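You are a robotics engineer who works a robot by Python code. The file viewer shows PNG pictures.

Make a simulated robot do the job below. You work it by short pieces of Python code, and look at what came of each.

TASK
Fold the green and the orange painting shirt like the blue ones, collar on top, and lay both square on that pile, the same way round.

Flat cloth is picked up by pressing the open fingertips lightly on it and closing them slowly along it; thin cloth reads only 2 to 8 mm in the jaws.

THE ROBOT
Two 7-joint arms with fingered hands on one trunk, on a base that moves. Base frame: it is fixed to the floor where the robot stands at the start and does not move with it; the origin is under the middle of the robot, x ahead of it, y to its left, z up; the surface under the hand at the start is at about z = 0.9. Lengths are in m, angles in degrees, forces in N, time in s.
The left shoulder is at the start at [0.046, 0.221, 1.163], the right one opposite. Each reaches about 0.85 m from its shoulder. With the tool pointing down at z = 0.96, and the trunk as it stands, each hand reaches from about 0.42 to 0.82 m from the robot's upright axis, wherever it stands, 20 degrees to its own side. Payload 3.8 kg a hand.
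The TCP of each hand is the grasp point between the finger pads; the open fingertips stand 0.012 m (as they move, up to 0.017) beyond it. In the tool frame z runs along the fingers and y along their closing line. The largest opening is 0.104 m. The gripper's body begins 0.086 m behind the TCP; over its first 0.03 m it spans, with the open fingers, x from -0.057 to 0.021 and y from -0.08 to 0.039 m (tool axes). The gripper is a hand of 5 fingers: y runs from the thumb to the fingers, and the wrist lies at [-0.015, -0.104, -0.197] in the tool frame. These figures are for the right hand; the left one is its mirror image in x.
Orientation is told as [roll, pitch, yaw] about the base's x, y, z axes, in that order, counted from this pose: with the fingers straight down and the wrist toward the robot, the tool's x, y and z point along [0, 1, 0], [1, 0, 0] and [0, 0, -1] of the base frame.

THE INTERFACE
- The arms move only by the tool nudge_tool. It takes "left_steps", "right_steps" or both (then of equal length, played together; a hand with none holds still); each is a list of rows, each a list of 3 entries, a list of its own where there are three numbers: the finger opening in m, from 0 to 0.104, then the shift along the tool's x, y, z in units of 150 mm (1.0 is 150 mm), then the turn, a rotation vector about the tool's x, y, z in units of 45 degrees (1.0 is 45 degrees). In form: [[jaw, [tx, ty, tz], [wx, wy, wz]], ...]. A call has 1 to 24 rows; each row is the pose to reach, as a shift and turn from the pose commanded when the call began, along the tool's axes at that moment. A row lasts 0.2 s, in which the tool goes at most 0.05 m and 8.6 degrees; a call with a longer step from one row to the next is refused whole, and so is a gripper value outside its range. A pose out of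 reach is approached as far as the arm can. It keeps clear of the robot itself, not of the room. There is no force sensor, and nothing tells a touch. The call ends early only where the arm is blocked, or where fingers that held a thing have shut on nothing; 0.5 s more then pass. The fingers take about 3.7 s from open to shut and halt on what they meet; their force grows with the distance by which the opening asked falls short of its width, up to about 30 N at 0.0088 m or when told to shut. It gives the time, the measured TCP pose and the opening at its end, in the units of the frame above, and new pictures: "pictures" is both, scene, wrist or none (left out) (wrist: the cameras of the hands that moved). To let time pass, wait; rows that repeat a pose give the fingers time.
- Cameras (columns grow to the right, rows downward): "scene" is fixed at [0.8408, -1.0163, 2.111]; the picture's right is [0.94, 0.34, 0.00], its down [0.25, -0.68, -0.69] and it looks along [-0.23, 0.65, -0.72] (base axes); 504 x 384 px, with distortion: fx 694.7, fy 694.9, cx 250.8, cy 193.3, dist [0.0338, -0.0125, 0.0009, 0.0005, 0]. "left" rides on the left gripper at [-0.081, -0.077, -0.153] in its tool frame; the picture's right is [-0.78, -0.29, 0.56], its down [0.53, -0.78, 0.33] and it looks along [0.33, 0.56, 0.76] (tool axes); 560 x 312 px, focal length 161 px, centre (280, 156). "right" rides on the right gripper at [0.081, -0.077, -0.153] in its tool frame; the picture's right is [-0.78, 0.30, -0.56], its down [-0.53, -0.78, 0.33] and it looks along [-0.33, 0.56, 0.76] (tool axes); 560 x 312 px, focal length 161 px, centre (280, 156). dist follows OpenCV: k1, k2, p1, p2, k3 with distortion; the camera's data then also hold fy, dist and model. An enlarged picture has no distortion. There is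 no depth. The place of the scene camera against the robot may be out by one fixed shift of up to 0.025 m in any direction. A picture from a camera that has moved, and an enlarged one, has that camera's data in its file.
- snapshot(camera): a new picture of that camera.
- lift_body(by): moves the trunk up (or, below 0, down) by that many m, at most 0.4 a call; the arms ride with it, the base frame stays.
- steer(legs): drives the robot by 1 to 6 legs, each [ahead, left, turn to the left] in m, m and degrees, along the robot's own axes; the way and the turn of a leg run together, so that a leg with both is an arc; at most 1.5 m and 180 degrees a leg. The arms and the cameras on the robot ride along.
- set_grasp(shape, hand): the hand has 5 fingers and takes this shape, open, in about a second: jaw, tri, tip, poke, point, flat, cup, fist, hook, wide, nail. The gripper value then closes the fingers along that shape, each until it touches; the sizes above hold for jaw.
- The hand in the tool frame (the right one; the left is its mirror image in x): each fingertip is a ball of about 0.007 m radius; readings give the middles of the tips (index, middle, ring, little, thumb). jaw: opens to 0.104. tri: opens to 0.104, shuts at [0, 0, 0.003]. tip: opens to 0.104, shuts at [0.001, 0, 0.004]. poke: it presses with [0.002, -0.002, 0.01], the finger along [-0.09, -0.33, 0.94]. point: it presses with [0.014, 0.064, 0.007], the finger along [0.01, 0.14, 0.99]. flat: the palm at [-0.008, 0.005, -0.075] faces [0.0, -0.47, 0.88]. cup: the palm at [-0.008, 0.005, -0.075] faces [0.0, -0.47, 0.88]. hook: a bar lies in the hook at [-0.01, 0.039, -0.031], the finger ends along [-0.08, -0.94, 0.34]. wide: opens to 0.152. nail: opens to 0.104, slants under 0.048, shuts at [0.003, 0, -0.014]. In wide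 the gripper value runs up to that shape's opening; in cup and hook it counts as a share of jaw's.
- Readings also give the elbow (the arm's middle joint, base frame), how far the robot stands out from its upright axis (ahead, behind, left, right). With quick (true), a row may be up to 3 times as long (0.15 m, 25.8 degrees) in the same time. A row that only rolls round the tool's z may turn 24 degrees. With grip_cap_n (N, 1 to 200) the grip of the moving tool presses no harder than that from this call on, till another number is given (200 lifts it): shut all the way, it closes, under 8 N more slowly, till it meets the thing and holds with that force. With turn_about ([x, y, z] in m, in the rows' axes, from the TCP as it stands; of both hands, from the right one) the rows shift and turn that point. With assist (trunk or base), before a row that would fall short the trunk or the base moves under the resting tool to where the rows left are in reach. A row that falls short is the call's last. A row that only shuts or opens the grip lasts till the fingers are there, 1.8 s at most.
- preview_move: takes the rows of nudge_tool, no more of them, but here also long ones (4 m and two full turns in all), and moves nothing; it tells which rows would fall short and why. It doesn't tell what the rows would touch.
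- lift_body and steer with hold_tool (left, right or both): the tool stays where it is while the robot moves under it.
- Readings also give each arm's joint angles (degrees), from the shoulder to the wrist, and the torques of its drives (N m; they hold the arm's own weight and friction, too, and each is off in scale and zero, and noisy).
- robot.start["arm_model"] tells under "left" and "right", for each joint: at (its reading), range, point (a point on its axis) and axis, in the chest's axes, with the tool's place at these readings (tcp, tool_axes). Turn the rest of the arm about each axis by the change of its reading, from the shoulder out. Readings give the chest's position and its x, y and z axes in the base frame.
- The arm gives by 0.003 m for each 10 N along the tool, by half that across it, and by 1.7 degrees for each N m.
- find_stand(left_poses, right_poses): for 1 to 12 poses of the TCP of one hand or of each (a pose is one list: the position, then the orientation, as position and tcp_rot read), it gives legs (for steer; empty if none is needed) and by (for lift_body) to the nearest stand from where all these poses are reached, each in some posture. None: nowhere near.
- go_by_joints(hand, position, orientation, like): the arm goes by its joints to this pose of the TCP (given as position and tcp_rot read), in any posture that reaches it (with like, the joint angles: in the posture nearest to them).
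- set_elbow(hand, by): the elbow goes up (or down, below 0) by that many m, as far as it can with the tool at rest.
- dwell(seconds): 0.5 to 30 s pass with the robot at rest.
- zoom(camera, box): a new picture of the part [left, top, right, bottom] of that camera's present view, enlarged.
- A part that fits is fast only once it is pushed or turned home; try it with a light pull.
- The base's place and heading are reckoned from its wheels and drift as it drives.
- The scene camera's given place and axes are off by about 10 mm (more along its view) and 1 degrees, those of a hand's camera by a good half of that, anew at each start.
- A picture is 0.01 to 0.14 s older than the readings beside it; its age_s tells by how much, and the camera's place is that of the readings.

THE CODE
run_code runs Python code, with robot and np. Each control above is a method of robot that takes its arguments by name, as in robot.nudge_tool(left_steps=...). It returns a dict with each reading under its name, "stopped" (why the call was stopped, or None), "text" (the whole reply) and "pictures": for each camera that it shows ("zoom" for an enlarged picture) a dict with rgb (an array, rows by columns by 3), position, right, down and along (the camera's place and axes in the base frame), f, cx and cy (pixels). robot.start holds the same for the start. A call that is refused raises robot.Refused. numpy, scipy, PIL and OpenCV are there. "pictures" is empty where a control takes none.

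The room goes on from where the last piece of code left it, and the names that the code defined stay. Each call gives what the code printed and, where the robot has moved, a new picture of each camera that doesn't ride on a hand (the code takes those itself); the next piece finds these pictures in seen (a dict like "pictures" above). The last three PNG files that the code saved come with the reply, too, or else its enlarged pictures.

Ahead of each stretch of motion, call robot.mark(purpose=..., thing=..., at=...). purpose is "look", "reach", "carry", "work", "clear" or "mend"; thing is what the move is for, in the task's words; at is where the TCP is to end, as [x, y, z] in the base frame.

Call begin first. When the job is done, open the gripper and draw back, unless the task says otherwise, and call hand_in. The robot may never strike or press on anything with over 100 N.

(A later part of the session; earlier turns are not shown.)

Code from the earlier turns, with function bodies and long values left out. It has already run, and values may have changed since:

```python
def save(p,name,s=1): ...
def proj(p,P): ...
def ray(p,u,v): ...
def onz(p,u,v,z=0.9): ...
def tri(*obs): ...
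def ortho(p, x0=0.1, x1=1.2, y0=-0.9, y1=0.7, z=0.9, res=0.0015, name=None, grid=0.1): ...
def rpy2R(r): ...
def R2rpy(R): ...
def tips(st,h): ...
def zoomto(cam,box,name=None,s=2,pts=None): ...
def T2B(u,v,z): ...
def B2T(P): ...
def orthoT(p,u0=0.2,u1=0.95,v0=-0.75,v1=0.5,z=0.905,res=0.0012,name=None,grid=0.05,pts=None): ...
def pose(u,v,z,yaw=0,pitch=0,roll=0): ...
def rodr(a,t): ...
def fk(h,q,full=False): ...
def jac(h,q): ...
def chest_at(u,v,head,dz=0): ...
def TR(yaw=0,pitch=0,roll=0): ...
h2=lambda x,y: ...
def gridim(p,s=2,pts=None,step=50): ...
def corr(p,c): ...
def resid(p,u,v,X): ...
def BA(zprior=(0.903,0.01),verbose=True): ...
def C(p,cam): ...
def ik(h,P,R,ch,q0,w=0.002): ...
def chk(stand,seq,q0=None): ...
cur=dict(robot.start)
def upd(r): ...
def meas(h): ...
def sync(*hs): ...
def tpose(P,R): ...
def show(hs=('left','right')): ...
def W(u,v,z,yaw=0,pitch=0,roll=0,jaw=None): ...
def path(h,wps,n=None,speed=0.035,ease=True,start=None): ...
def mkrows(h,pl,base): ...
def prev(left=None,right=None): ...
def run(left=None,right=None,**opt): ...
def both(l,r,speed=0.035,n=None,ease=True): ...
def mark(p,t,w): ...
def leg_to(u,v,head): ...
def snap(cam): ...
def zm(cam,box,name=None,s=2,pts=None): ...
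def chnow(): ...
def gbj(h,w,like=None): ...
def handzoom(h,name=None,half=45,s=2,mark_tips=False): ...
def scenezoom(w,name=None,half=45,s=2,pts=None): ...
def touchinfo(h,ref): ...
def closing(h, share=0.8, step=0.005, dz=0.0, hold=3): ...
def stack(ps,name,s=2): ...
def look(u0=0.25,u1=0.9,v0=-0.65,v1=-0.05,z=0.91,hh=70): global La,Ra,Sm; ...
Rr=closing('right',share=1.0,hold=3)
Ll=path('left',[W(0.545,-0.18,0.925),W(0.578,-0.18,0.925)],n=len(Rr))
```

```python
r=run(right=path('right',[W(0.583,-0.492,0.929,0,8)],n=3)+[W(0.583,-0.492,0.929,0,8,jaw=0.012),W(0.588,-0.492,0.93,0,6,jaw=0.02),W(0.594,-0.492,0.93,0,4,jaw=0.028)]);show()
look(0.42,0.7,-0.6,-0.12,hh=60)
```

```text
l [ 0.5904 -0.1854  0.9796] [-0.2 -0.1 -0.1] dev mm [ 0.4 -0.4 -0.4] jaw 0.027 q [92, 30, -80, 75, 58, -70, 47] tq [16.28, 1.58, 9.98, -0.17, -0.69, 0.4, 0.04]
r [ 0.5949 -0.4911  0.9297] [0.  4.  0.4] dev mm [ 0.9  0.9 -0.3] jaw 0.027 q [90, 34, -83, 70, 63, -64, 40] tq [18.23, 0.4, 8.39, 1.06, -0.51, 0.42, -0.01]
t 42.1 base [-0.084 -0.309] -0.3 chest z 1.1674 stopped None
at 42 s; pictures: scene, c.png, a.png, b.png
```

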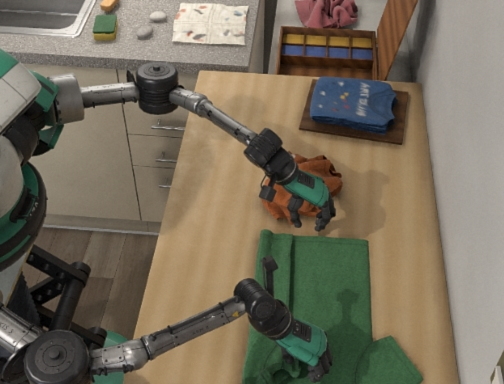

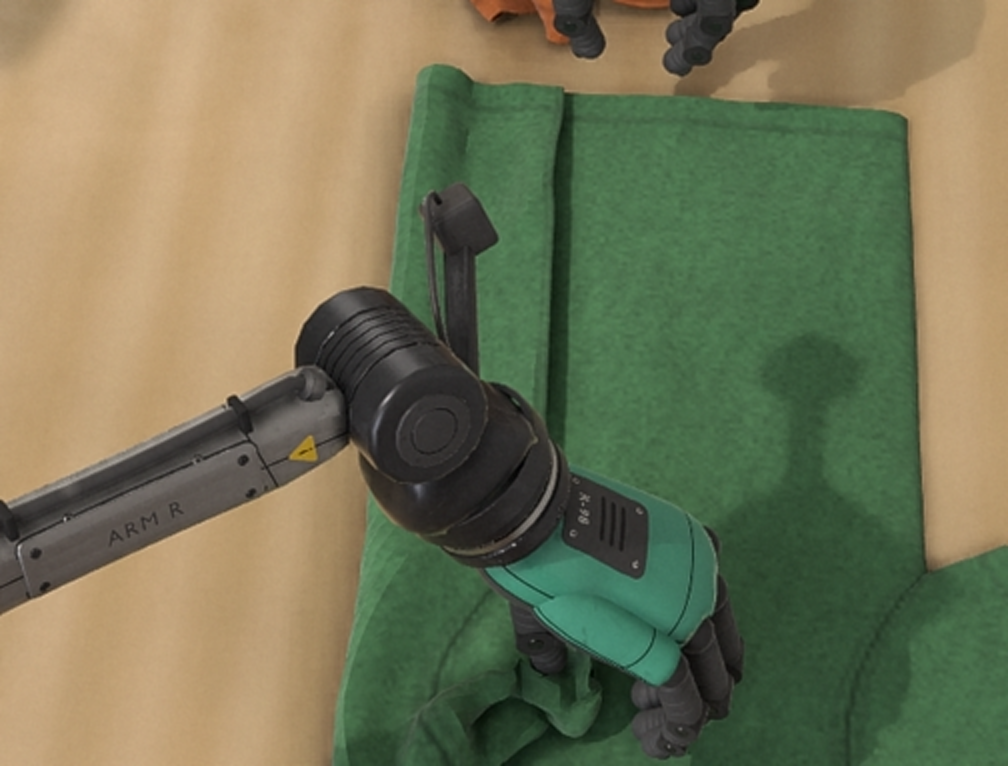

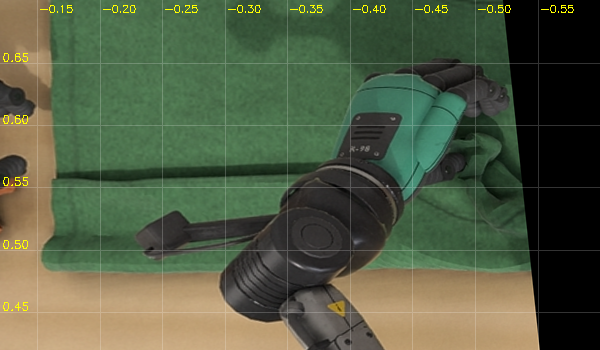

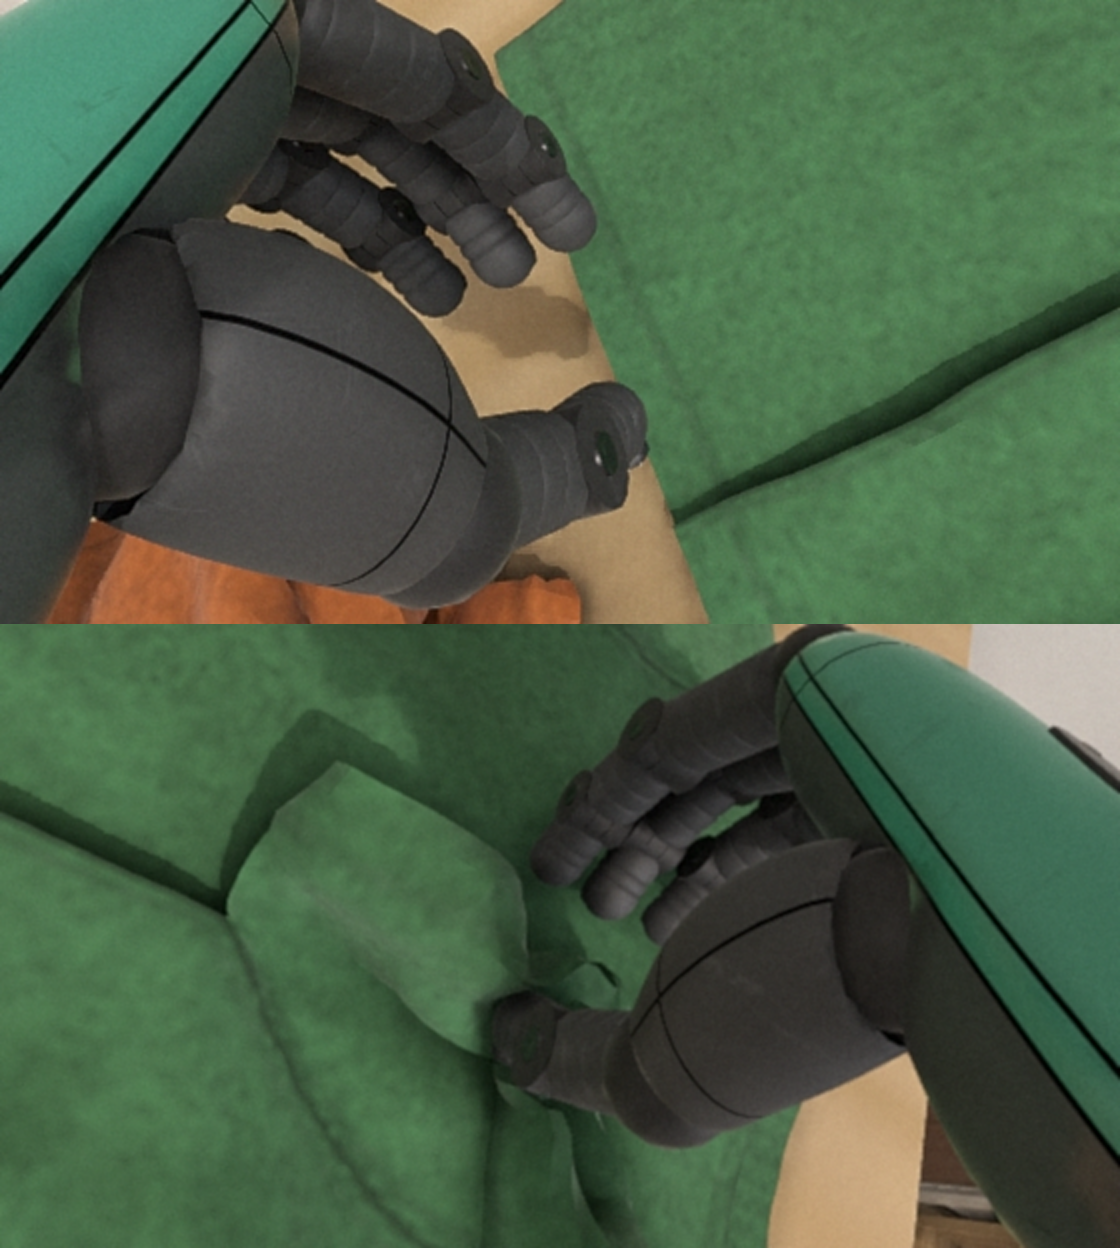

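```python
mark('clear','green shirt, near sleeve',(0.62,-0.5,1.0))
r=run(right=path('right',[W(0.60,-0.492,0.96,0,0,jaw=0.03),W(0.62,-0.51,1.01,0,0,jaw=0.03)],n=5));show()
Za=zm('right',[170,150,300,260],'a.png')
Zb=zm('scene',[232,300,342,384],'b.png')
Rm=snap('right');orthoT(Rm,u0=0.35,u1=0.88,v0=-0.66,v1=-0.15,z=0.91,res=0.0007,name='d.png')
```

```text
l [ 0.5902 -0.1852  0.9795] [-0.2 -0.1 -0.1] dev mm [ 0.2 -0.2 -0.5] jaw 0.027 q [92, 30, -80, 75, 58, -69, 47] tq [16.11, 1.4, 10.05, -0.15, -0.67, 0.39, 0.04]
r [ 0.6202 -0.509   1.01  ] [0.1 0.  0.4] dev mm [0.2 1.  0. ] jaw 0.0289 q [96, 33, -80, 65, 66, -66, 34] tq [19.36, 0.67, 8.35, 1.38, -0.49, 0.55, -0.01]
t 43.4 base [-0.084 -0.309] -0.3 chest z 1.1678 stopped None
at 43 s; pictures: scene, a.png, b.png, d.png
```

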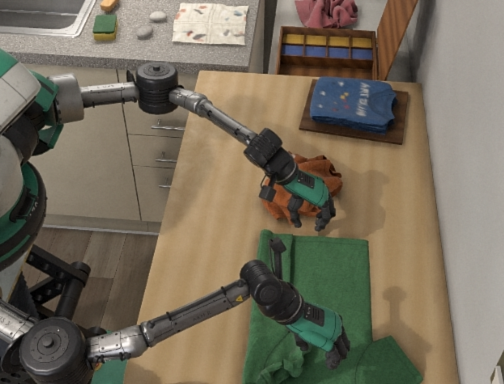

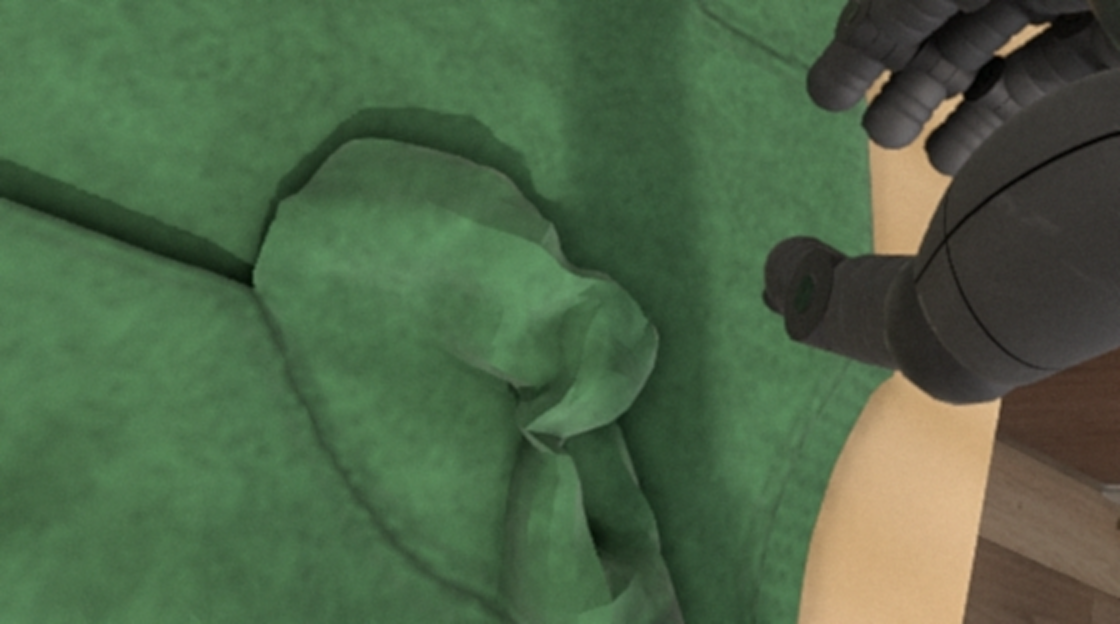

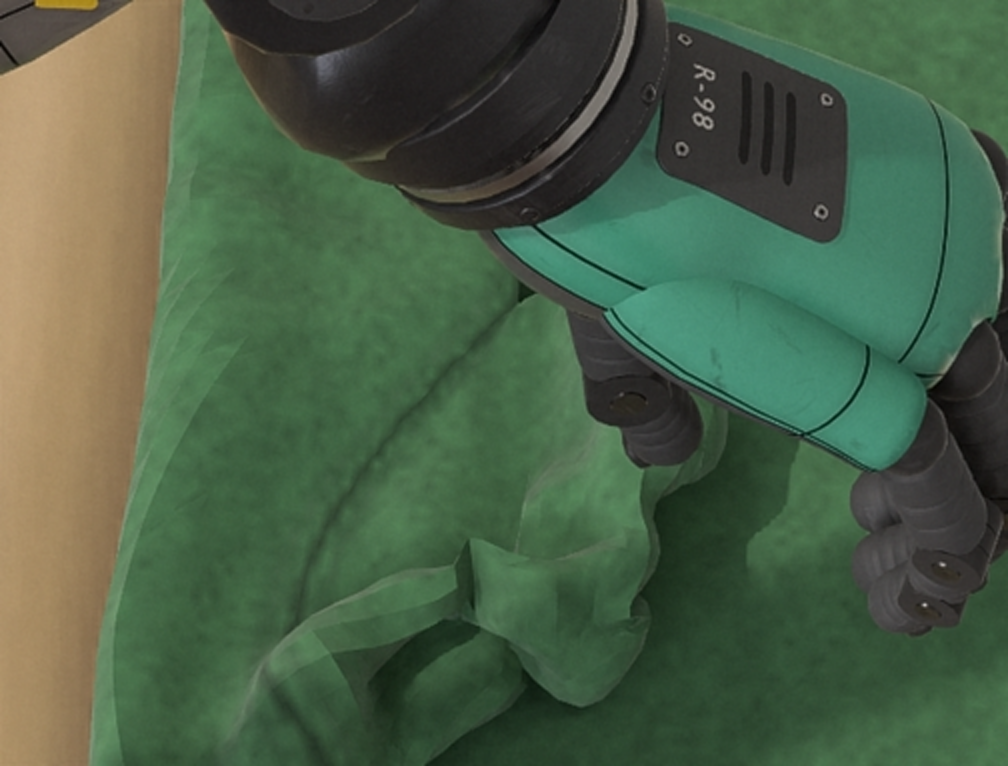

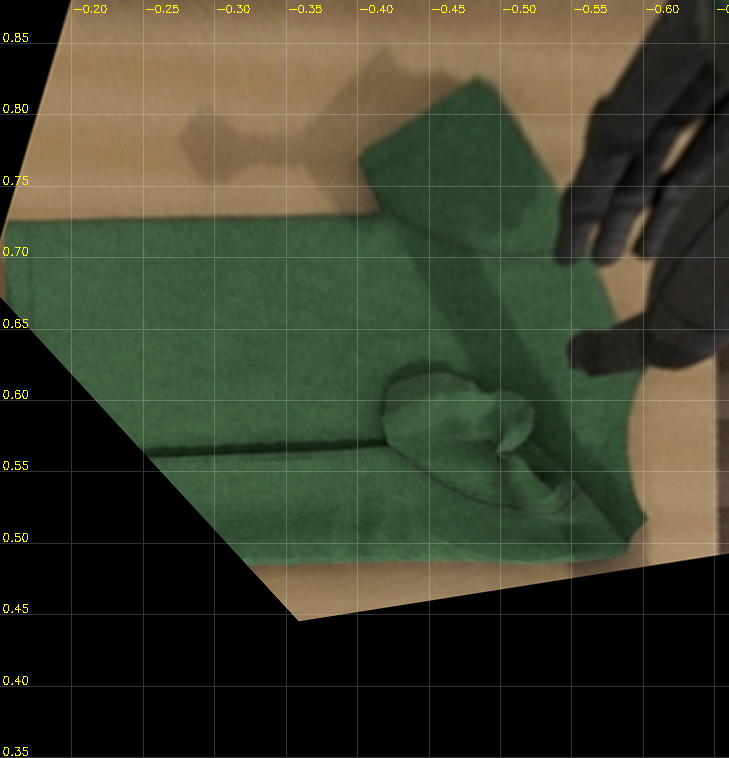

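```python
for nm,a,b in [('tip1',(522,430),(470,540)),('tip2',(562,448),(472,612)),('bulge',(655,345),(640,640)),('seam',(505,612),(265,660)),('armpit',(254,285),(520,300)),('crease',(515,388),(518,552))]:
    X,e=tri((Za,*h2(*a)),(Zb,*h2(*b)));print(nm,B2T(X).round(3),e)
```

```text
tip1 [ 0.56  -0.493  0.925] [0.0012, 0.0012]
tip2 [ 0.561 -0.506  0.919] [0.0006, 0.0006]
bulge [ 0.594 -0.515  0.928] [0.0019, 0.0019]
seam [ 0.521 -0.514  0.905] [0.0038, 0.0038]
armpit [ 0.567 -0.424  0.912] [0.0015, 0.0015]
crease [ 0.57  -0.489  0.916] [0.0006, 0.0006]
at 43 s; pictures: none, as the robot has not moved
```

```python
mark('reach','green shirt, far hem corner and sleeve',(0.62,-0.51,1.01))
r=upd(robot.steer(legs=[leg_to(0.055,-0.31,0)],hold_tool='right'));sync();show()
mark('mend','green shirt, brush the sleeve tip flat',(0.70,-0.505,0.926))
r=run(right=path('right',[W(0.592,-0.5,0.965,jaw=0.07),W(0.586,-0.497,0.925,jaw=0.07)],n=7));show(('right',))
Ra=handzoom('right','a.png',70)
Lm=snap('left');orthoT(Lm,u0=0.45,u1=0.9,v0=-0.6,v1=-0.05,z=0.907,res=0.0007,name='b.png')
Rm=snap('right');orthoT(Rm,u0=0.45,u1=0.9,v0=-0.6,v1=-0.05,z=0.907,res=0.0007,name='c.png')
```

```text
l [ 0.7292 -0.183   0.9794] [ 0.2 -0.1 -0. ] dev mm [0. 0. 0.] jaw 0.027 q [92, 30, -80, 75, 58, -69, 47] tq [16.19, 1.67, 10.02, -0.26, -0.71, 0.37, 0.05]
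r [ 0.6214 -0.5105  1.0097] [-0.1 -0.1  0.4] dev mm [0. 0. 0.] jaw 0.0289 q [95, 57, -80, 107, 62, -74, 53] tq [14.29, -0.08, 8.95, 0.06, -0.64, 0.35, -0.05]
t 47.2 base [ 0.058 -0.307] 0.5 chest z 1.1682 stopped None
r [ 0.5858 -0.4967  0.9252] [-0.2 -0.2 -0.1] dev mm [-0.2  0.3  0.2] jaw 0.0695 q [85, 59, -84, 116, 50, -70, 63] tq [12.6, 1.93, 8.95, 1.2, -0.76, 0.17, 0.04]
t 49.2 base [ 0.058 -0.307] 0.5 chest z 1.1683 stopped None
at 49 s; pictures: scene, a.png, b.png, c.png
```

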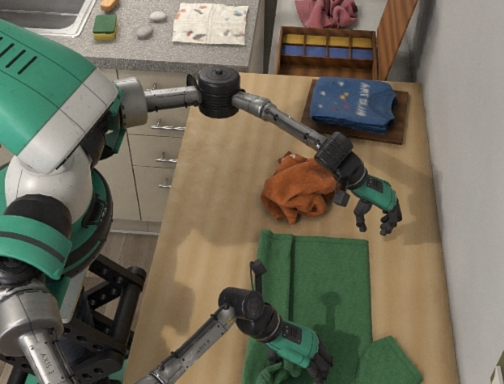

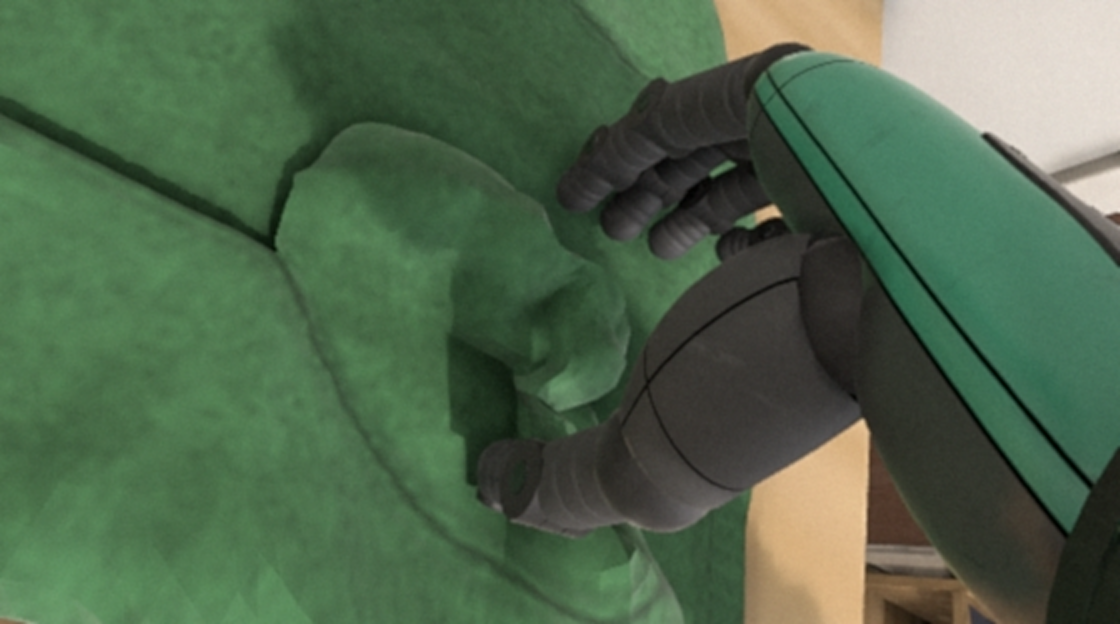

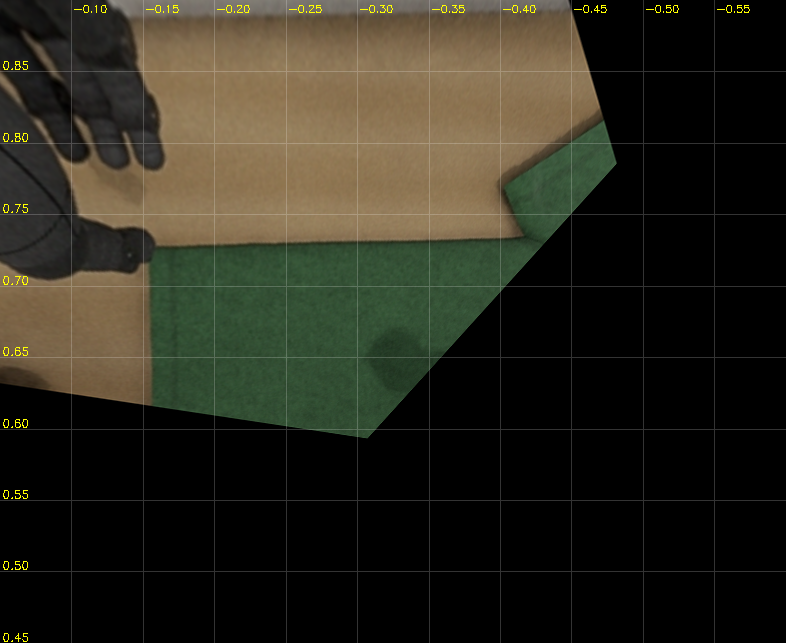

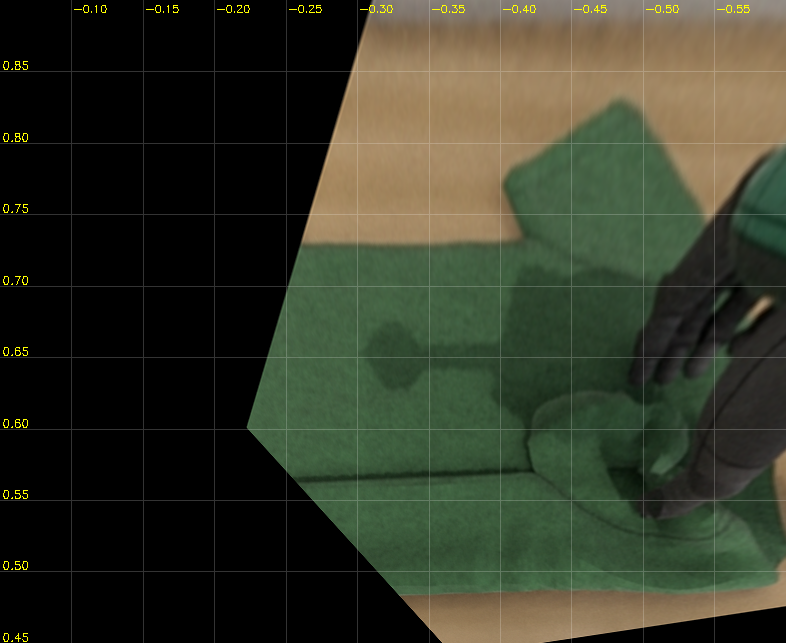

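```python
r=run(right=path('right',[W(0.64,-0.504,0.926)],n=5));show(('right',))
Ra=handzoom('right','a.png',70)
Rm=snap('right');orthoT(Rm,u0=0.45,u1=0.9,v0=-0.6,v1=-0.05,z=0.907,res=0.0007,name='c.png')
Zb=zm('scene',[232,300,342,384],'b.png')
```

```text
r [ 0.6399 -0.5037  0.9264] [-0.2 -0.1 -0.1] dev mm [-0.1  0.3  0.4] jaw 0.0695 q [87, 53, -84, 103, 54, -66, 56] tq [14.45, 1.72, 9.29, 0.92, -0.67, 0.39, 0.0]
t 50.6 base [ 0.058 -0.307] 0.5 chest z 1.1683 stopped None
at 51 s; pictures: scene, a.png, c.png, b.png
```

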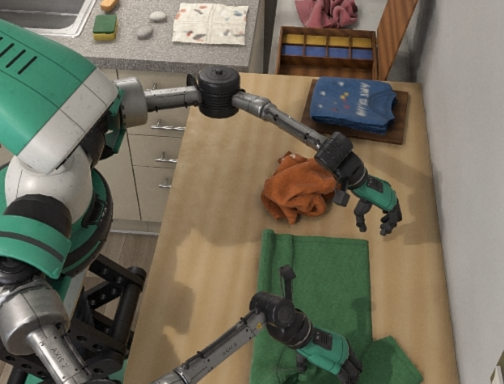

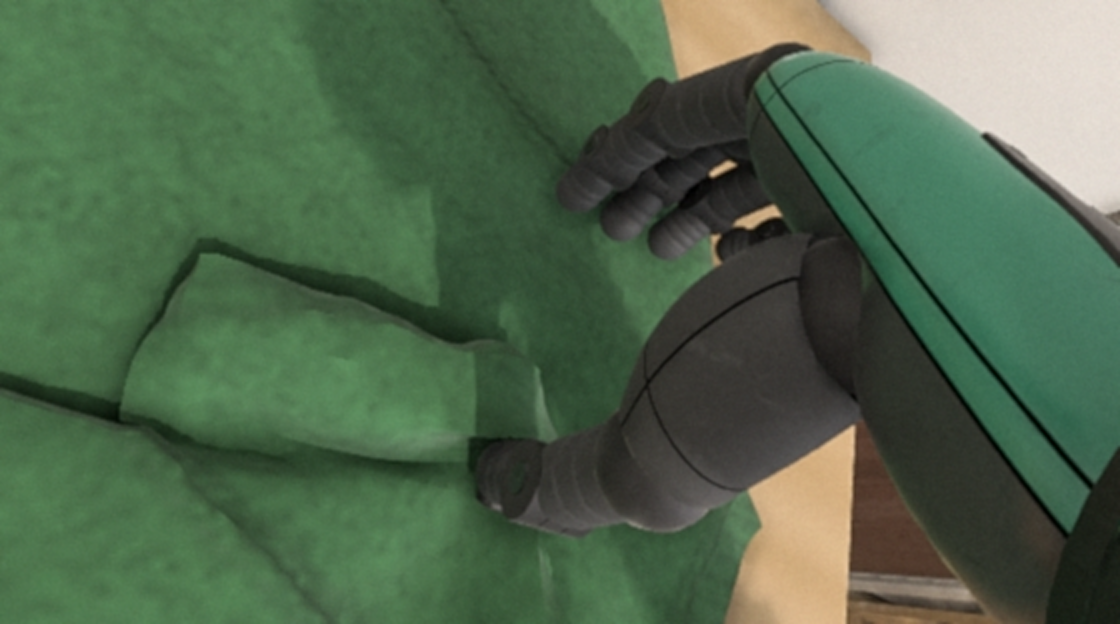

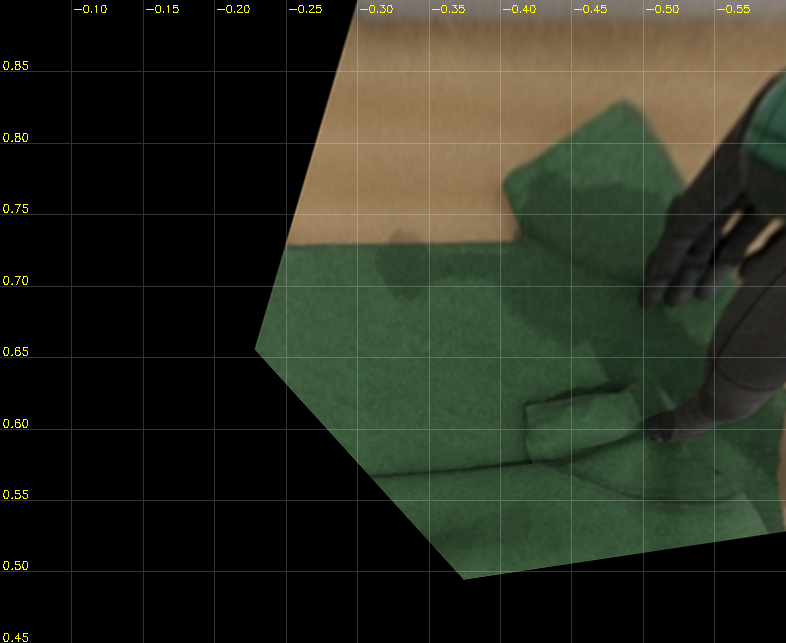

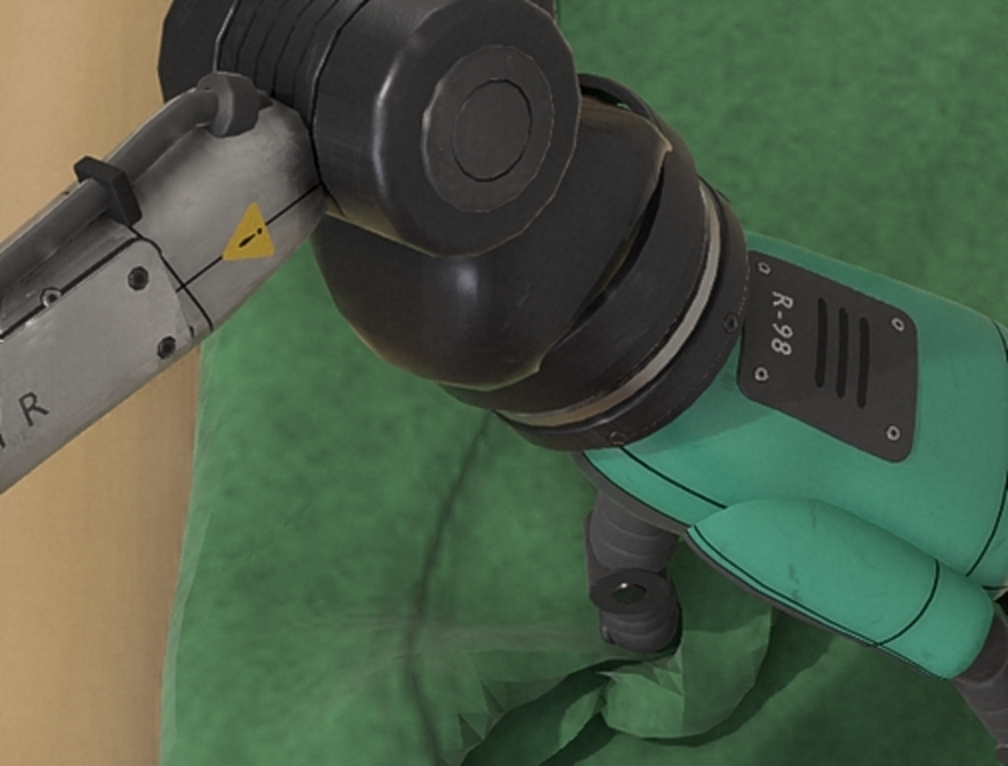

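```python
Sm=zm('scene',[220,215,440,384],'c.png');orthoT(Sm,u0=0.42,u1=0.86,v0=-0.6,v1=-0.1,z=0.91,res=0.0006,name='a.png')
save(snap('right'),'b.png',2)
```

```text
at 51 s; pictures: c.png, a.png, b.png
```

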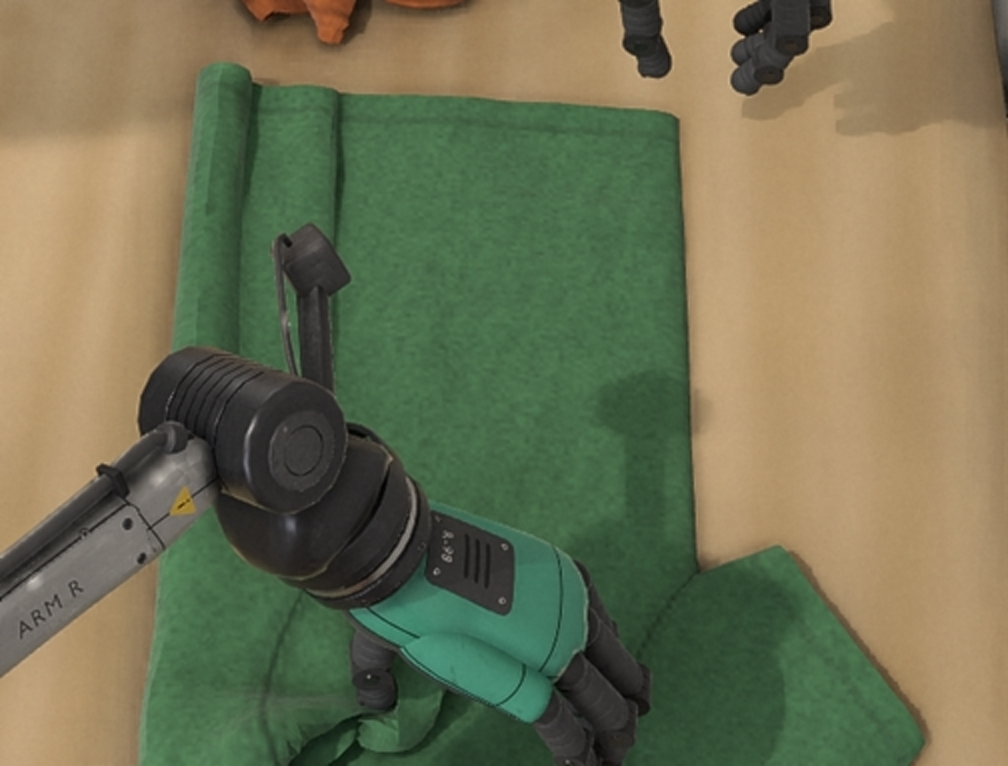

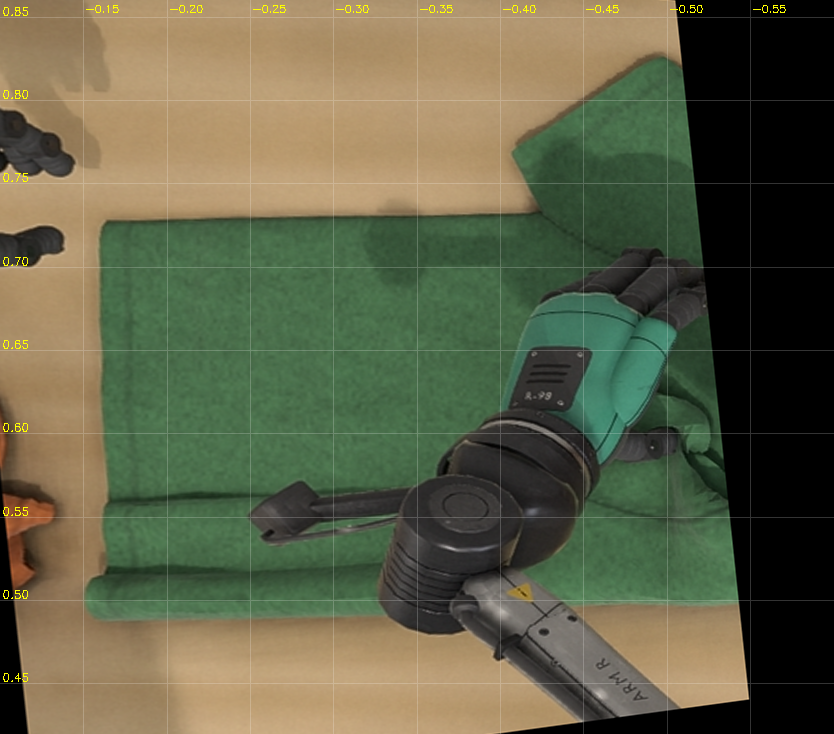

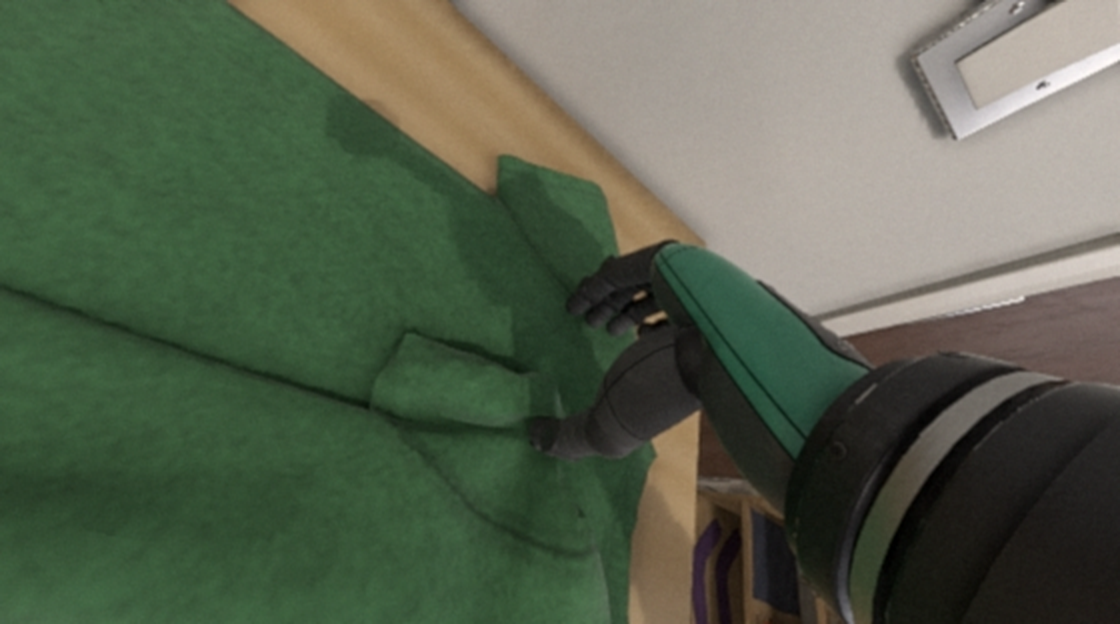

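```python
mark('mend','green shirt, ease the near flap back',(0.598,-0.5,0.925))
r=run(right=path('right',[W(0.63,-0.503,0.924),W(0.598,-0.5,0.924)],n=5));show(('right',))
Sm=zm('scene',[220,215,440,384],'c.png');orthoT(Sm,u0=0.42,u1=0.86,v0=-0.6,v1=-0.1,z=0.91,res=0.0006,name='a.png')
Ra=handzoom('right','b.png',80)
```

```text
r [ 0.5975 -0.5     0.9241] [-0.2 -0.2 -0.1] dev mm [-0.5  0.   0.1] jaw 0.0695 q [86, 58, -84, 113, 51, -69, 61] tq [13.0, 1.53, 9.39, 0.87, -0.54, 0.28, -0.09]
t 52.4 base [ 0.058 -0.307] 0.5 chest z 1.1683 stopped None
at 52 s; pictures: scene, c.png, a.png, b.png
```

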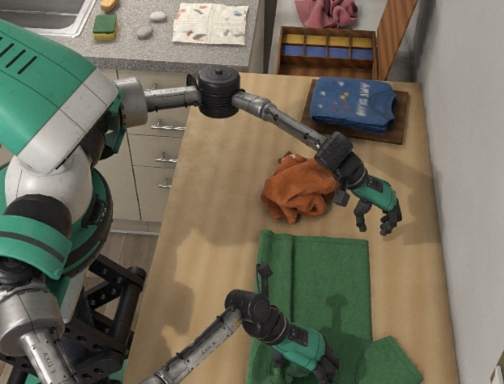

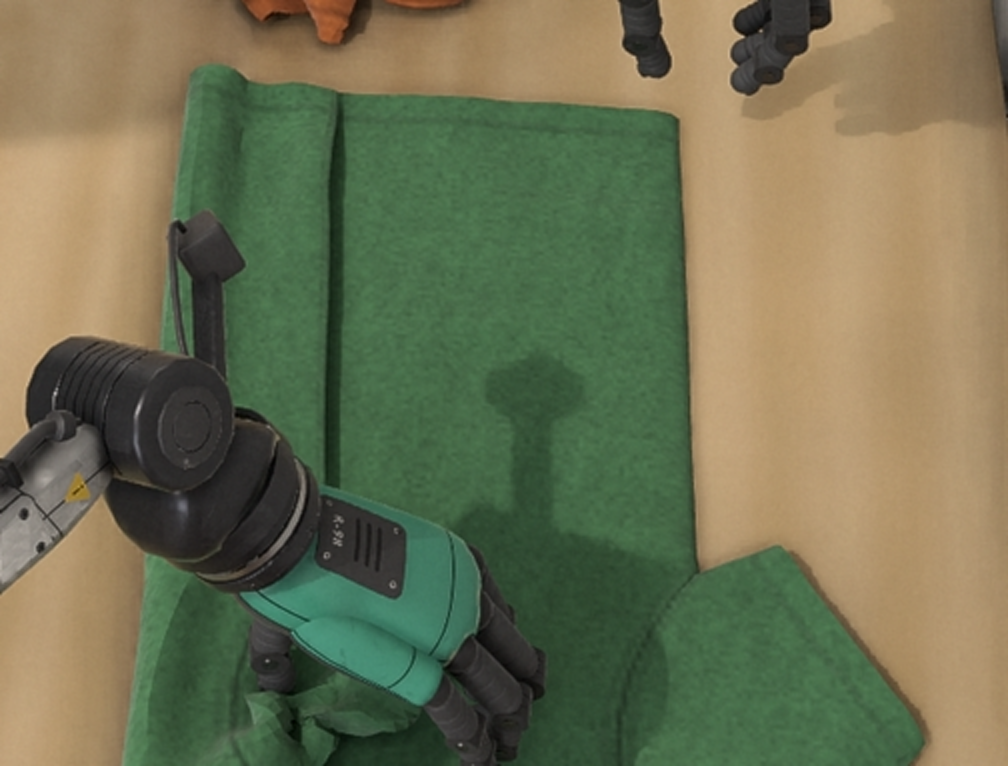

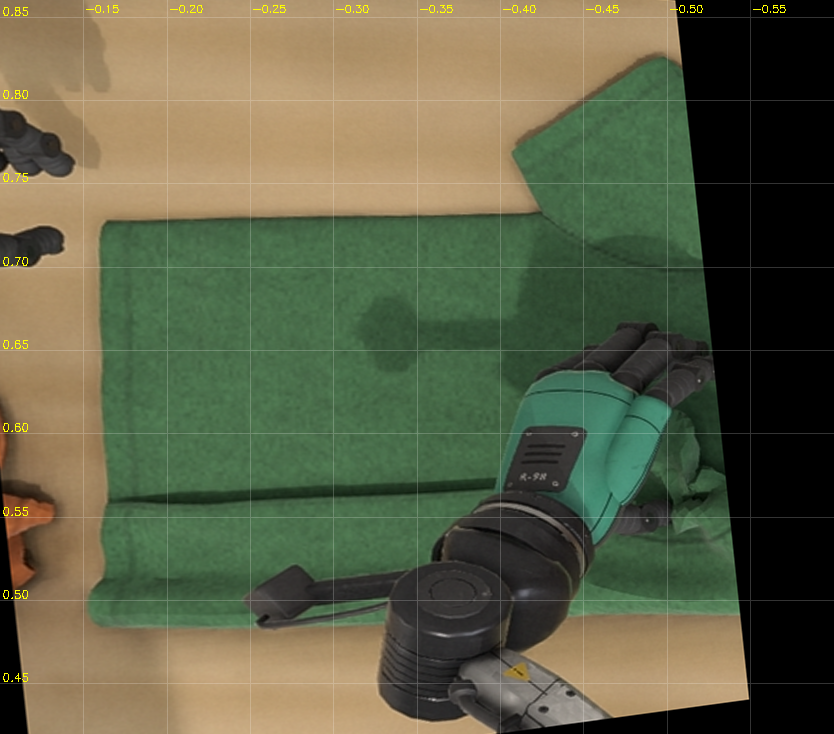

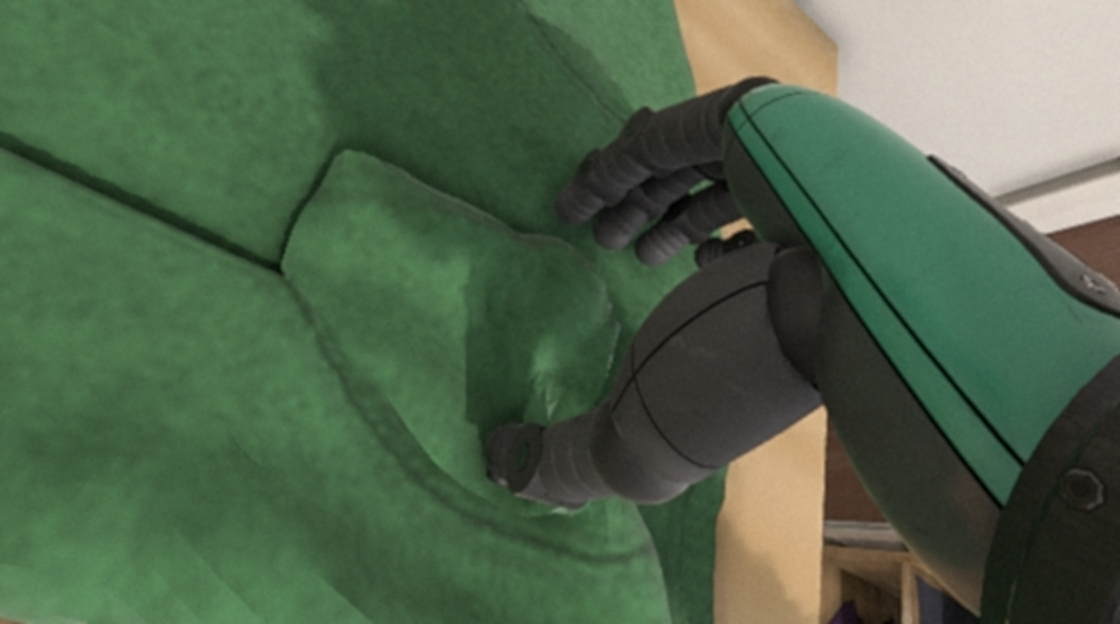

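```python
R=[W(0.58,-0.485,0.945,0,-6),W(0.56,-0.465,0.94,0,-10),W(0.556,-0.46,0.928,0,-10),W(0.533,-0.46,0.927,0,-10)]
r=run(right=path('right',R,n=10));show(('right',));print(B2T(tips(cur,'right')).round(3))
Sm=zm('scene',[220,215,440,384],'c.png');orthoT(Sm,u0=0.42,u1=0.86,v0=-0.6,v1=-0.1,z=0.91,res=0.0006,name='a.png')
Ra=handzoom('right','b.png',80)
```

```text
r [ 0.5329 -0.4592  0.927 ] [-0.  -9.9  0. ] dev mm [-0.1  0.8  0. ] jaw 0.0695 q [82, 62, -87, 133, 32, -75, 79] tq [10.74, 1.33, 8.07, 1.68, -0.75, -0.03, 0.0]
t 54.8 base [ 0.058 -0.307] 0.5 chest z 1.1691 stopped None
[[ 0.574 -0.453  0.93 ]
 [ 0.575 -0.47   0.93 ]
 [ 0.575 -0.486  0.934]
 [ 0.574 -0.502  0.947]
 [ 0.49  -0.46   0.917]]
at 55 s; pictures: scene, c.png, a.png, b.png
```

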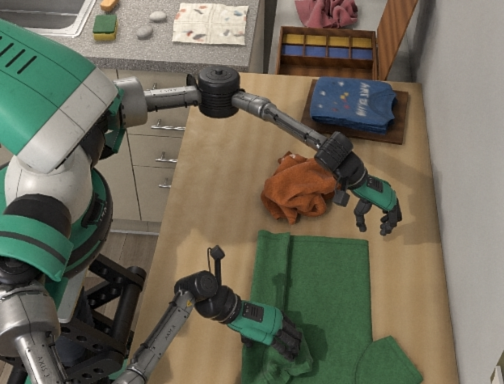

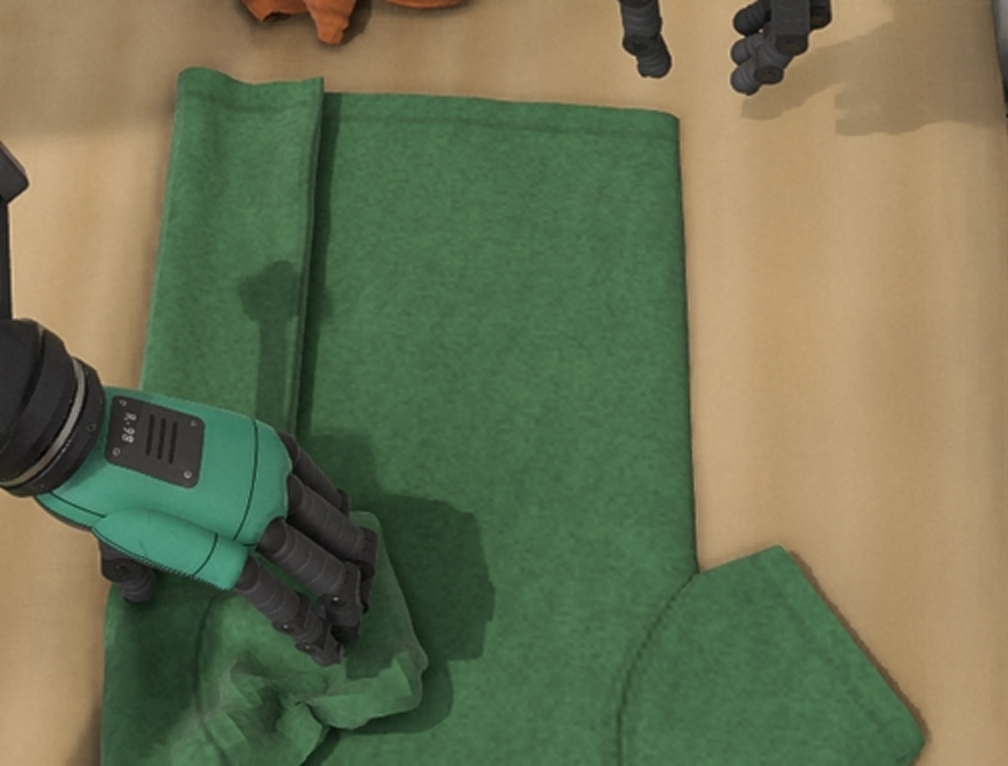

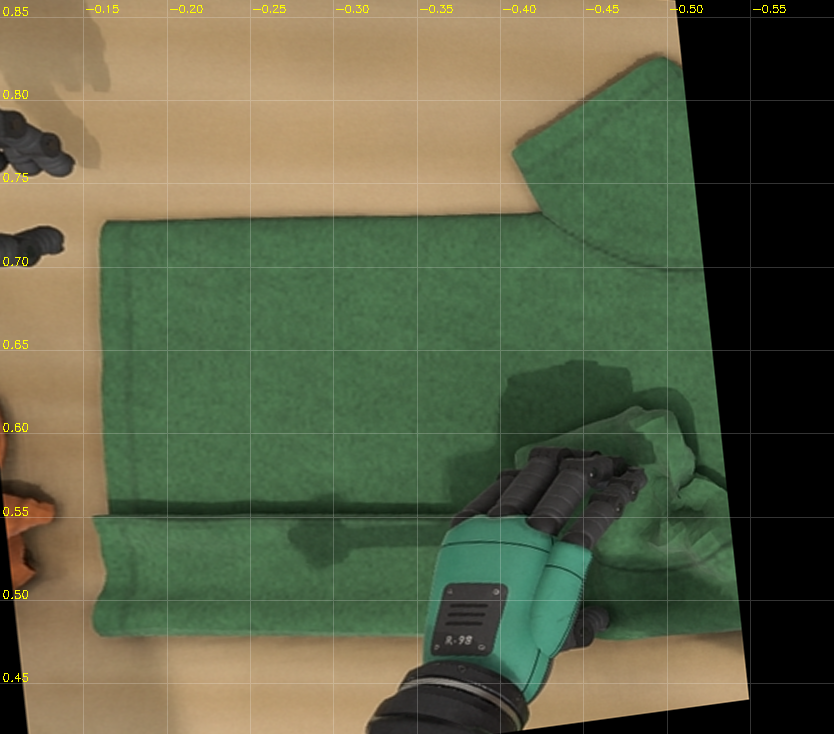

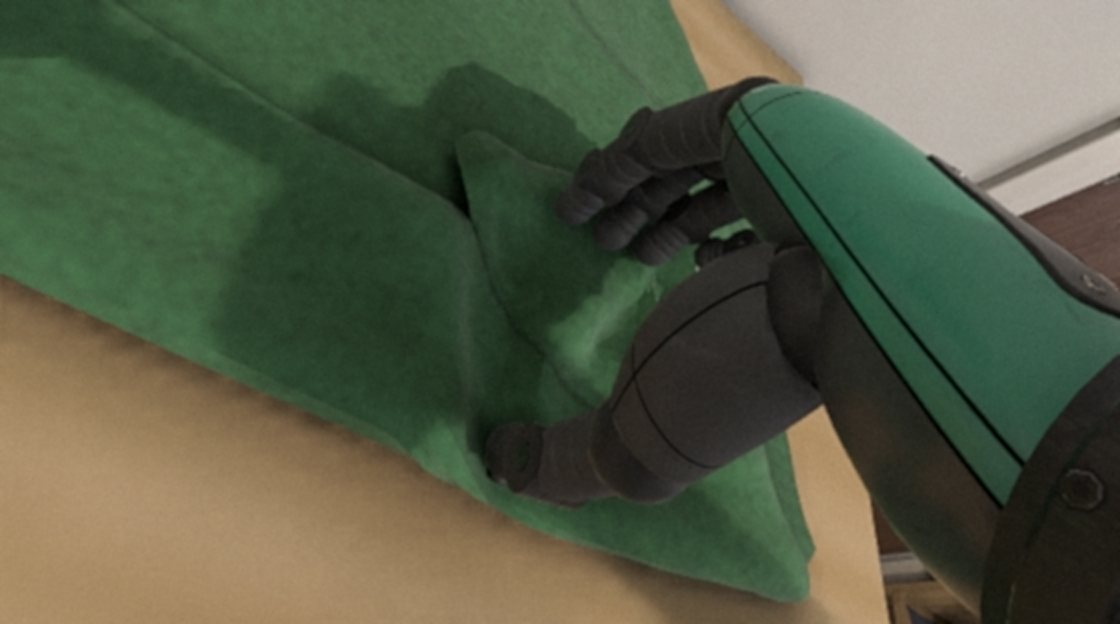

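```python
mark('reach','green shirt, far hem corner and sleeve',(0.821,-0.484,0.926))
L=[W(0.724,-0.181,0.96,jaw=0.024),W(0.72,-0.18,0.926,jaw=0.024)]
R=[W(0.54,-0.46,0.96,0,-8,jaw=0.06),W(0.66,-0.47,0.985,0,-3,jaw=0.035),W(0.80,-0.482,0.96,jaw=0.024),W(0.821,-0.484,0.926,jaw=0.024)]
r=run(**both(L,R,n=14));show()
La=handzoom('left',None,45);Ra=handzoom('right',None,45);stack([La,Ra],'b.png')
orthoT(La,u0=0.65,u1=0.8,v0=-0.27,v1=-0.1,z=0.907,res=0.0003,name='a.png',grid=0.02,pts=B2T(tips(cur,'left')))
orthoT(Ra,u0=0.74,u1=0.89,v0=-0.56,v1=-0.39,z=0.907,res=0.0003,name='c.png',grid=0.02,pts=B2T(tips(cur,'right')))
```

```text
l [ 0.7201 -0.1796  0.9264] [ 0.2 -0.1 -0. ] dev mm [0.1 0.4 0.4] jaw 0.0239 q [87, 32, -81, 77, 53, -66, 50] tq [15.73, 1.78, 10.14, -0.04, -0.72, 0.37, 0.04]
r [ 0.8202 -0.484   0.9261] [-0.2  0.   0. ] dev mm [-0.8  0.   0.1] jaw 0.0236 q [90, 12, -77, 29, 64, -54, 21] tq [20.68, 0.78, 4.05, 2.22, -0.36, 0.66, 0.02]
t 58.2 base [ 0.058 -0.307] 0.5 chest z 1.1683 stopped None
at 58 s; pictures: scene, b.png, a.png, c.png
```

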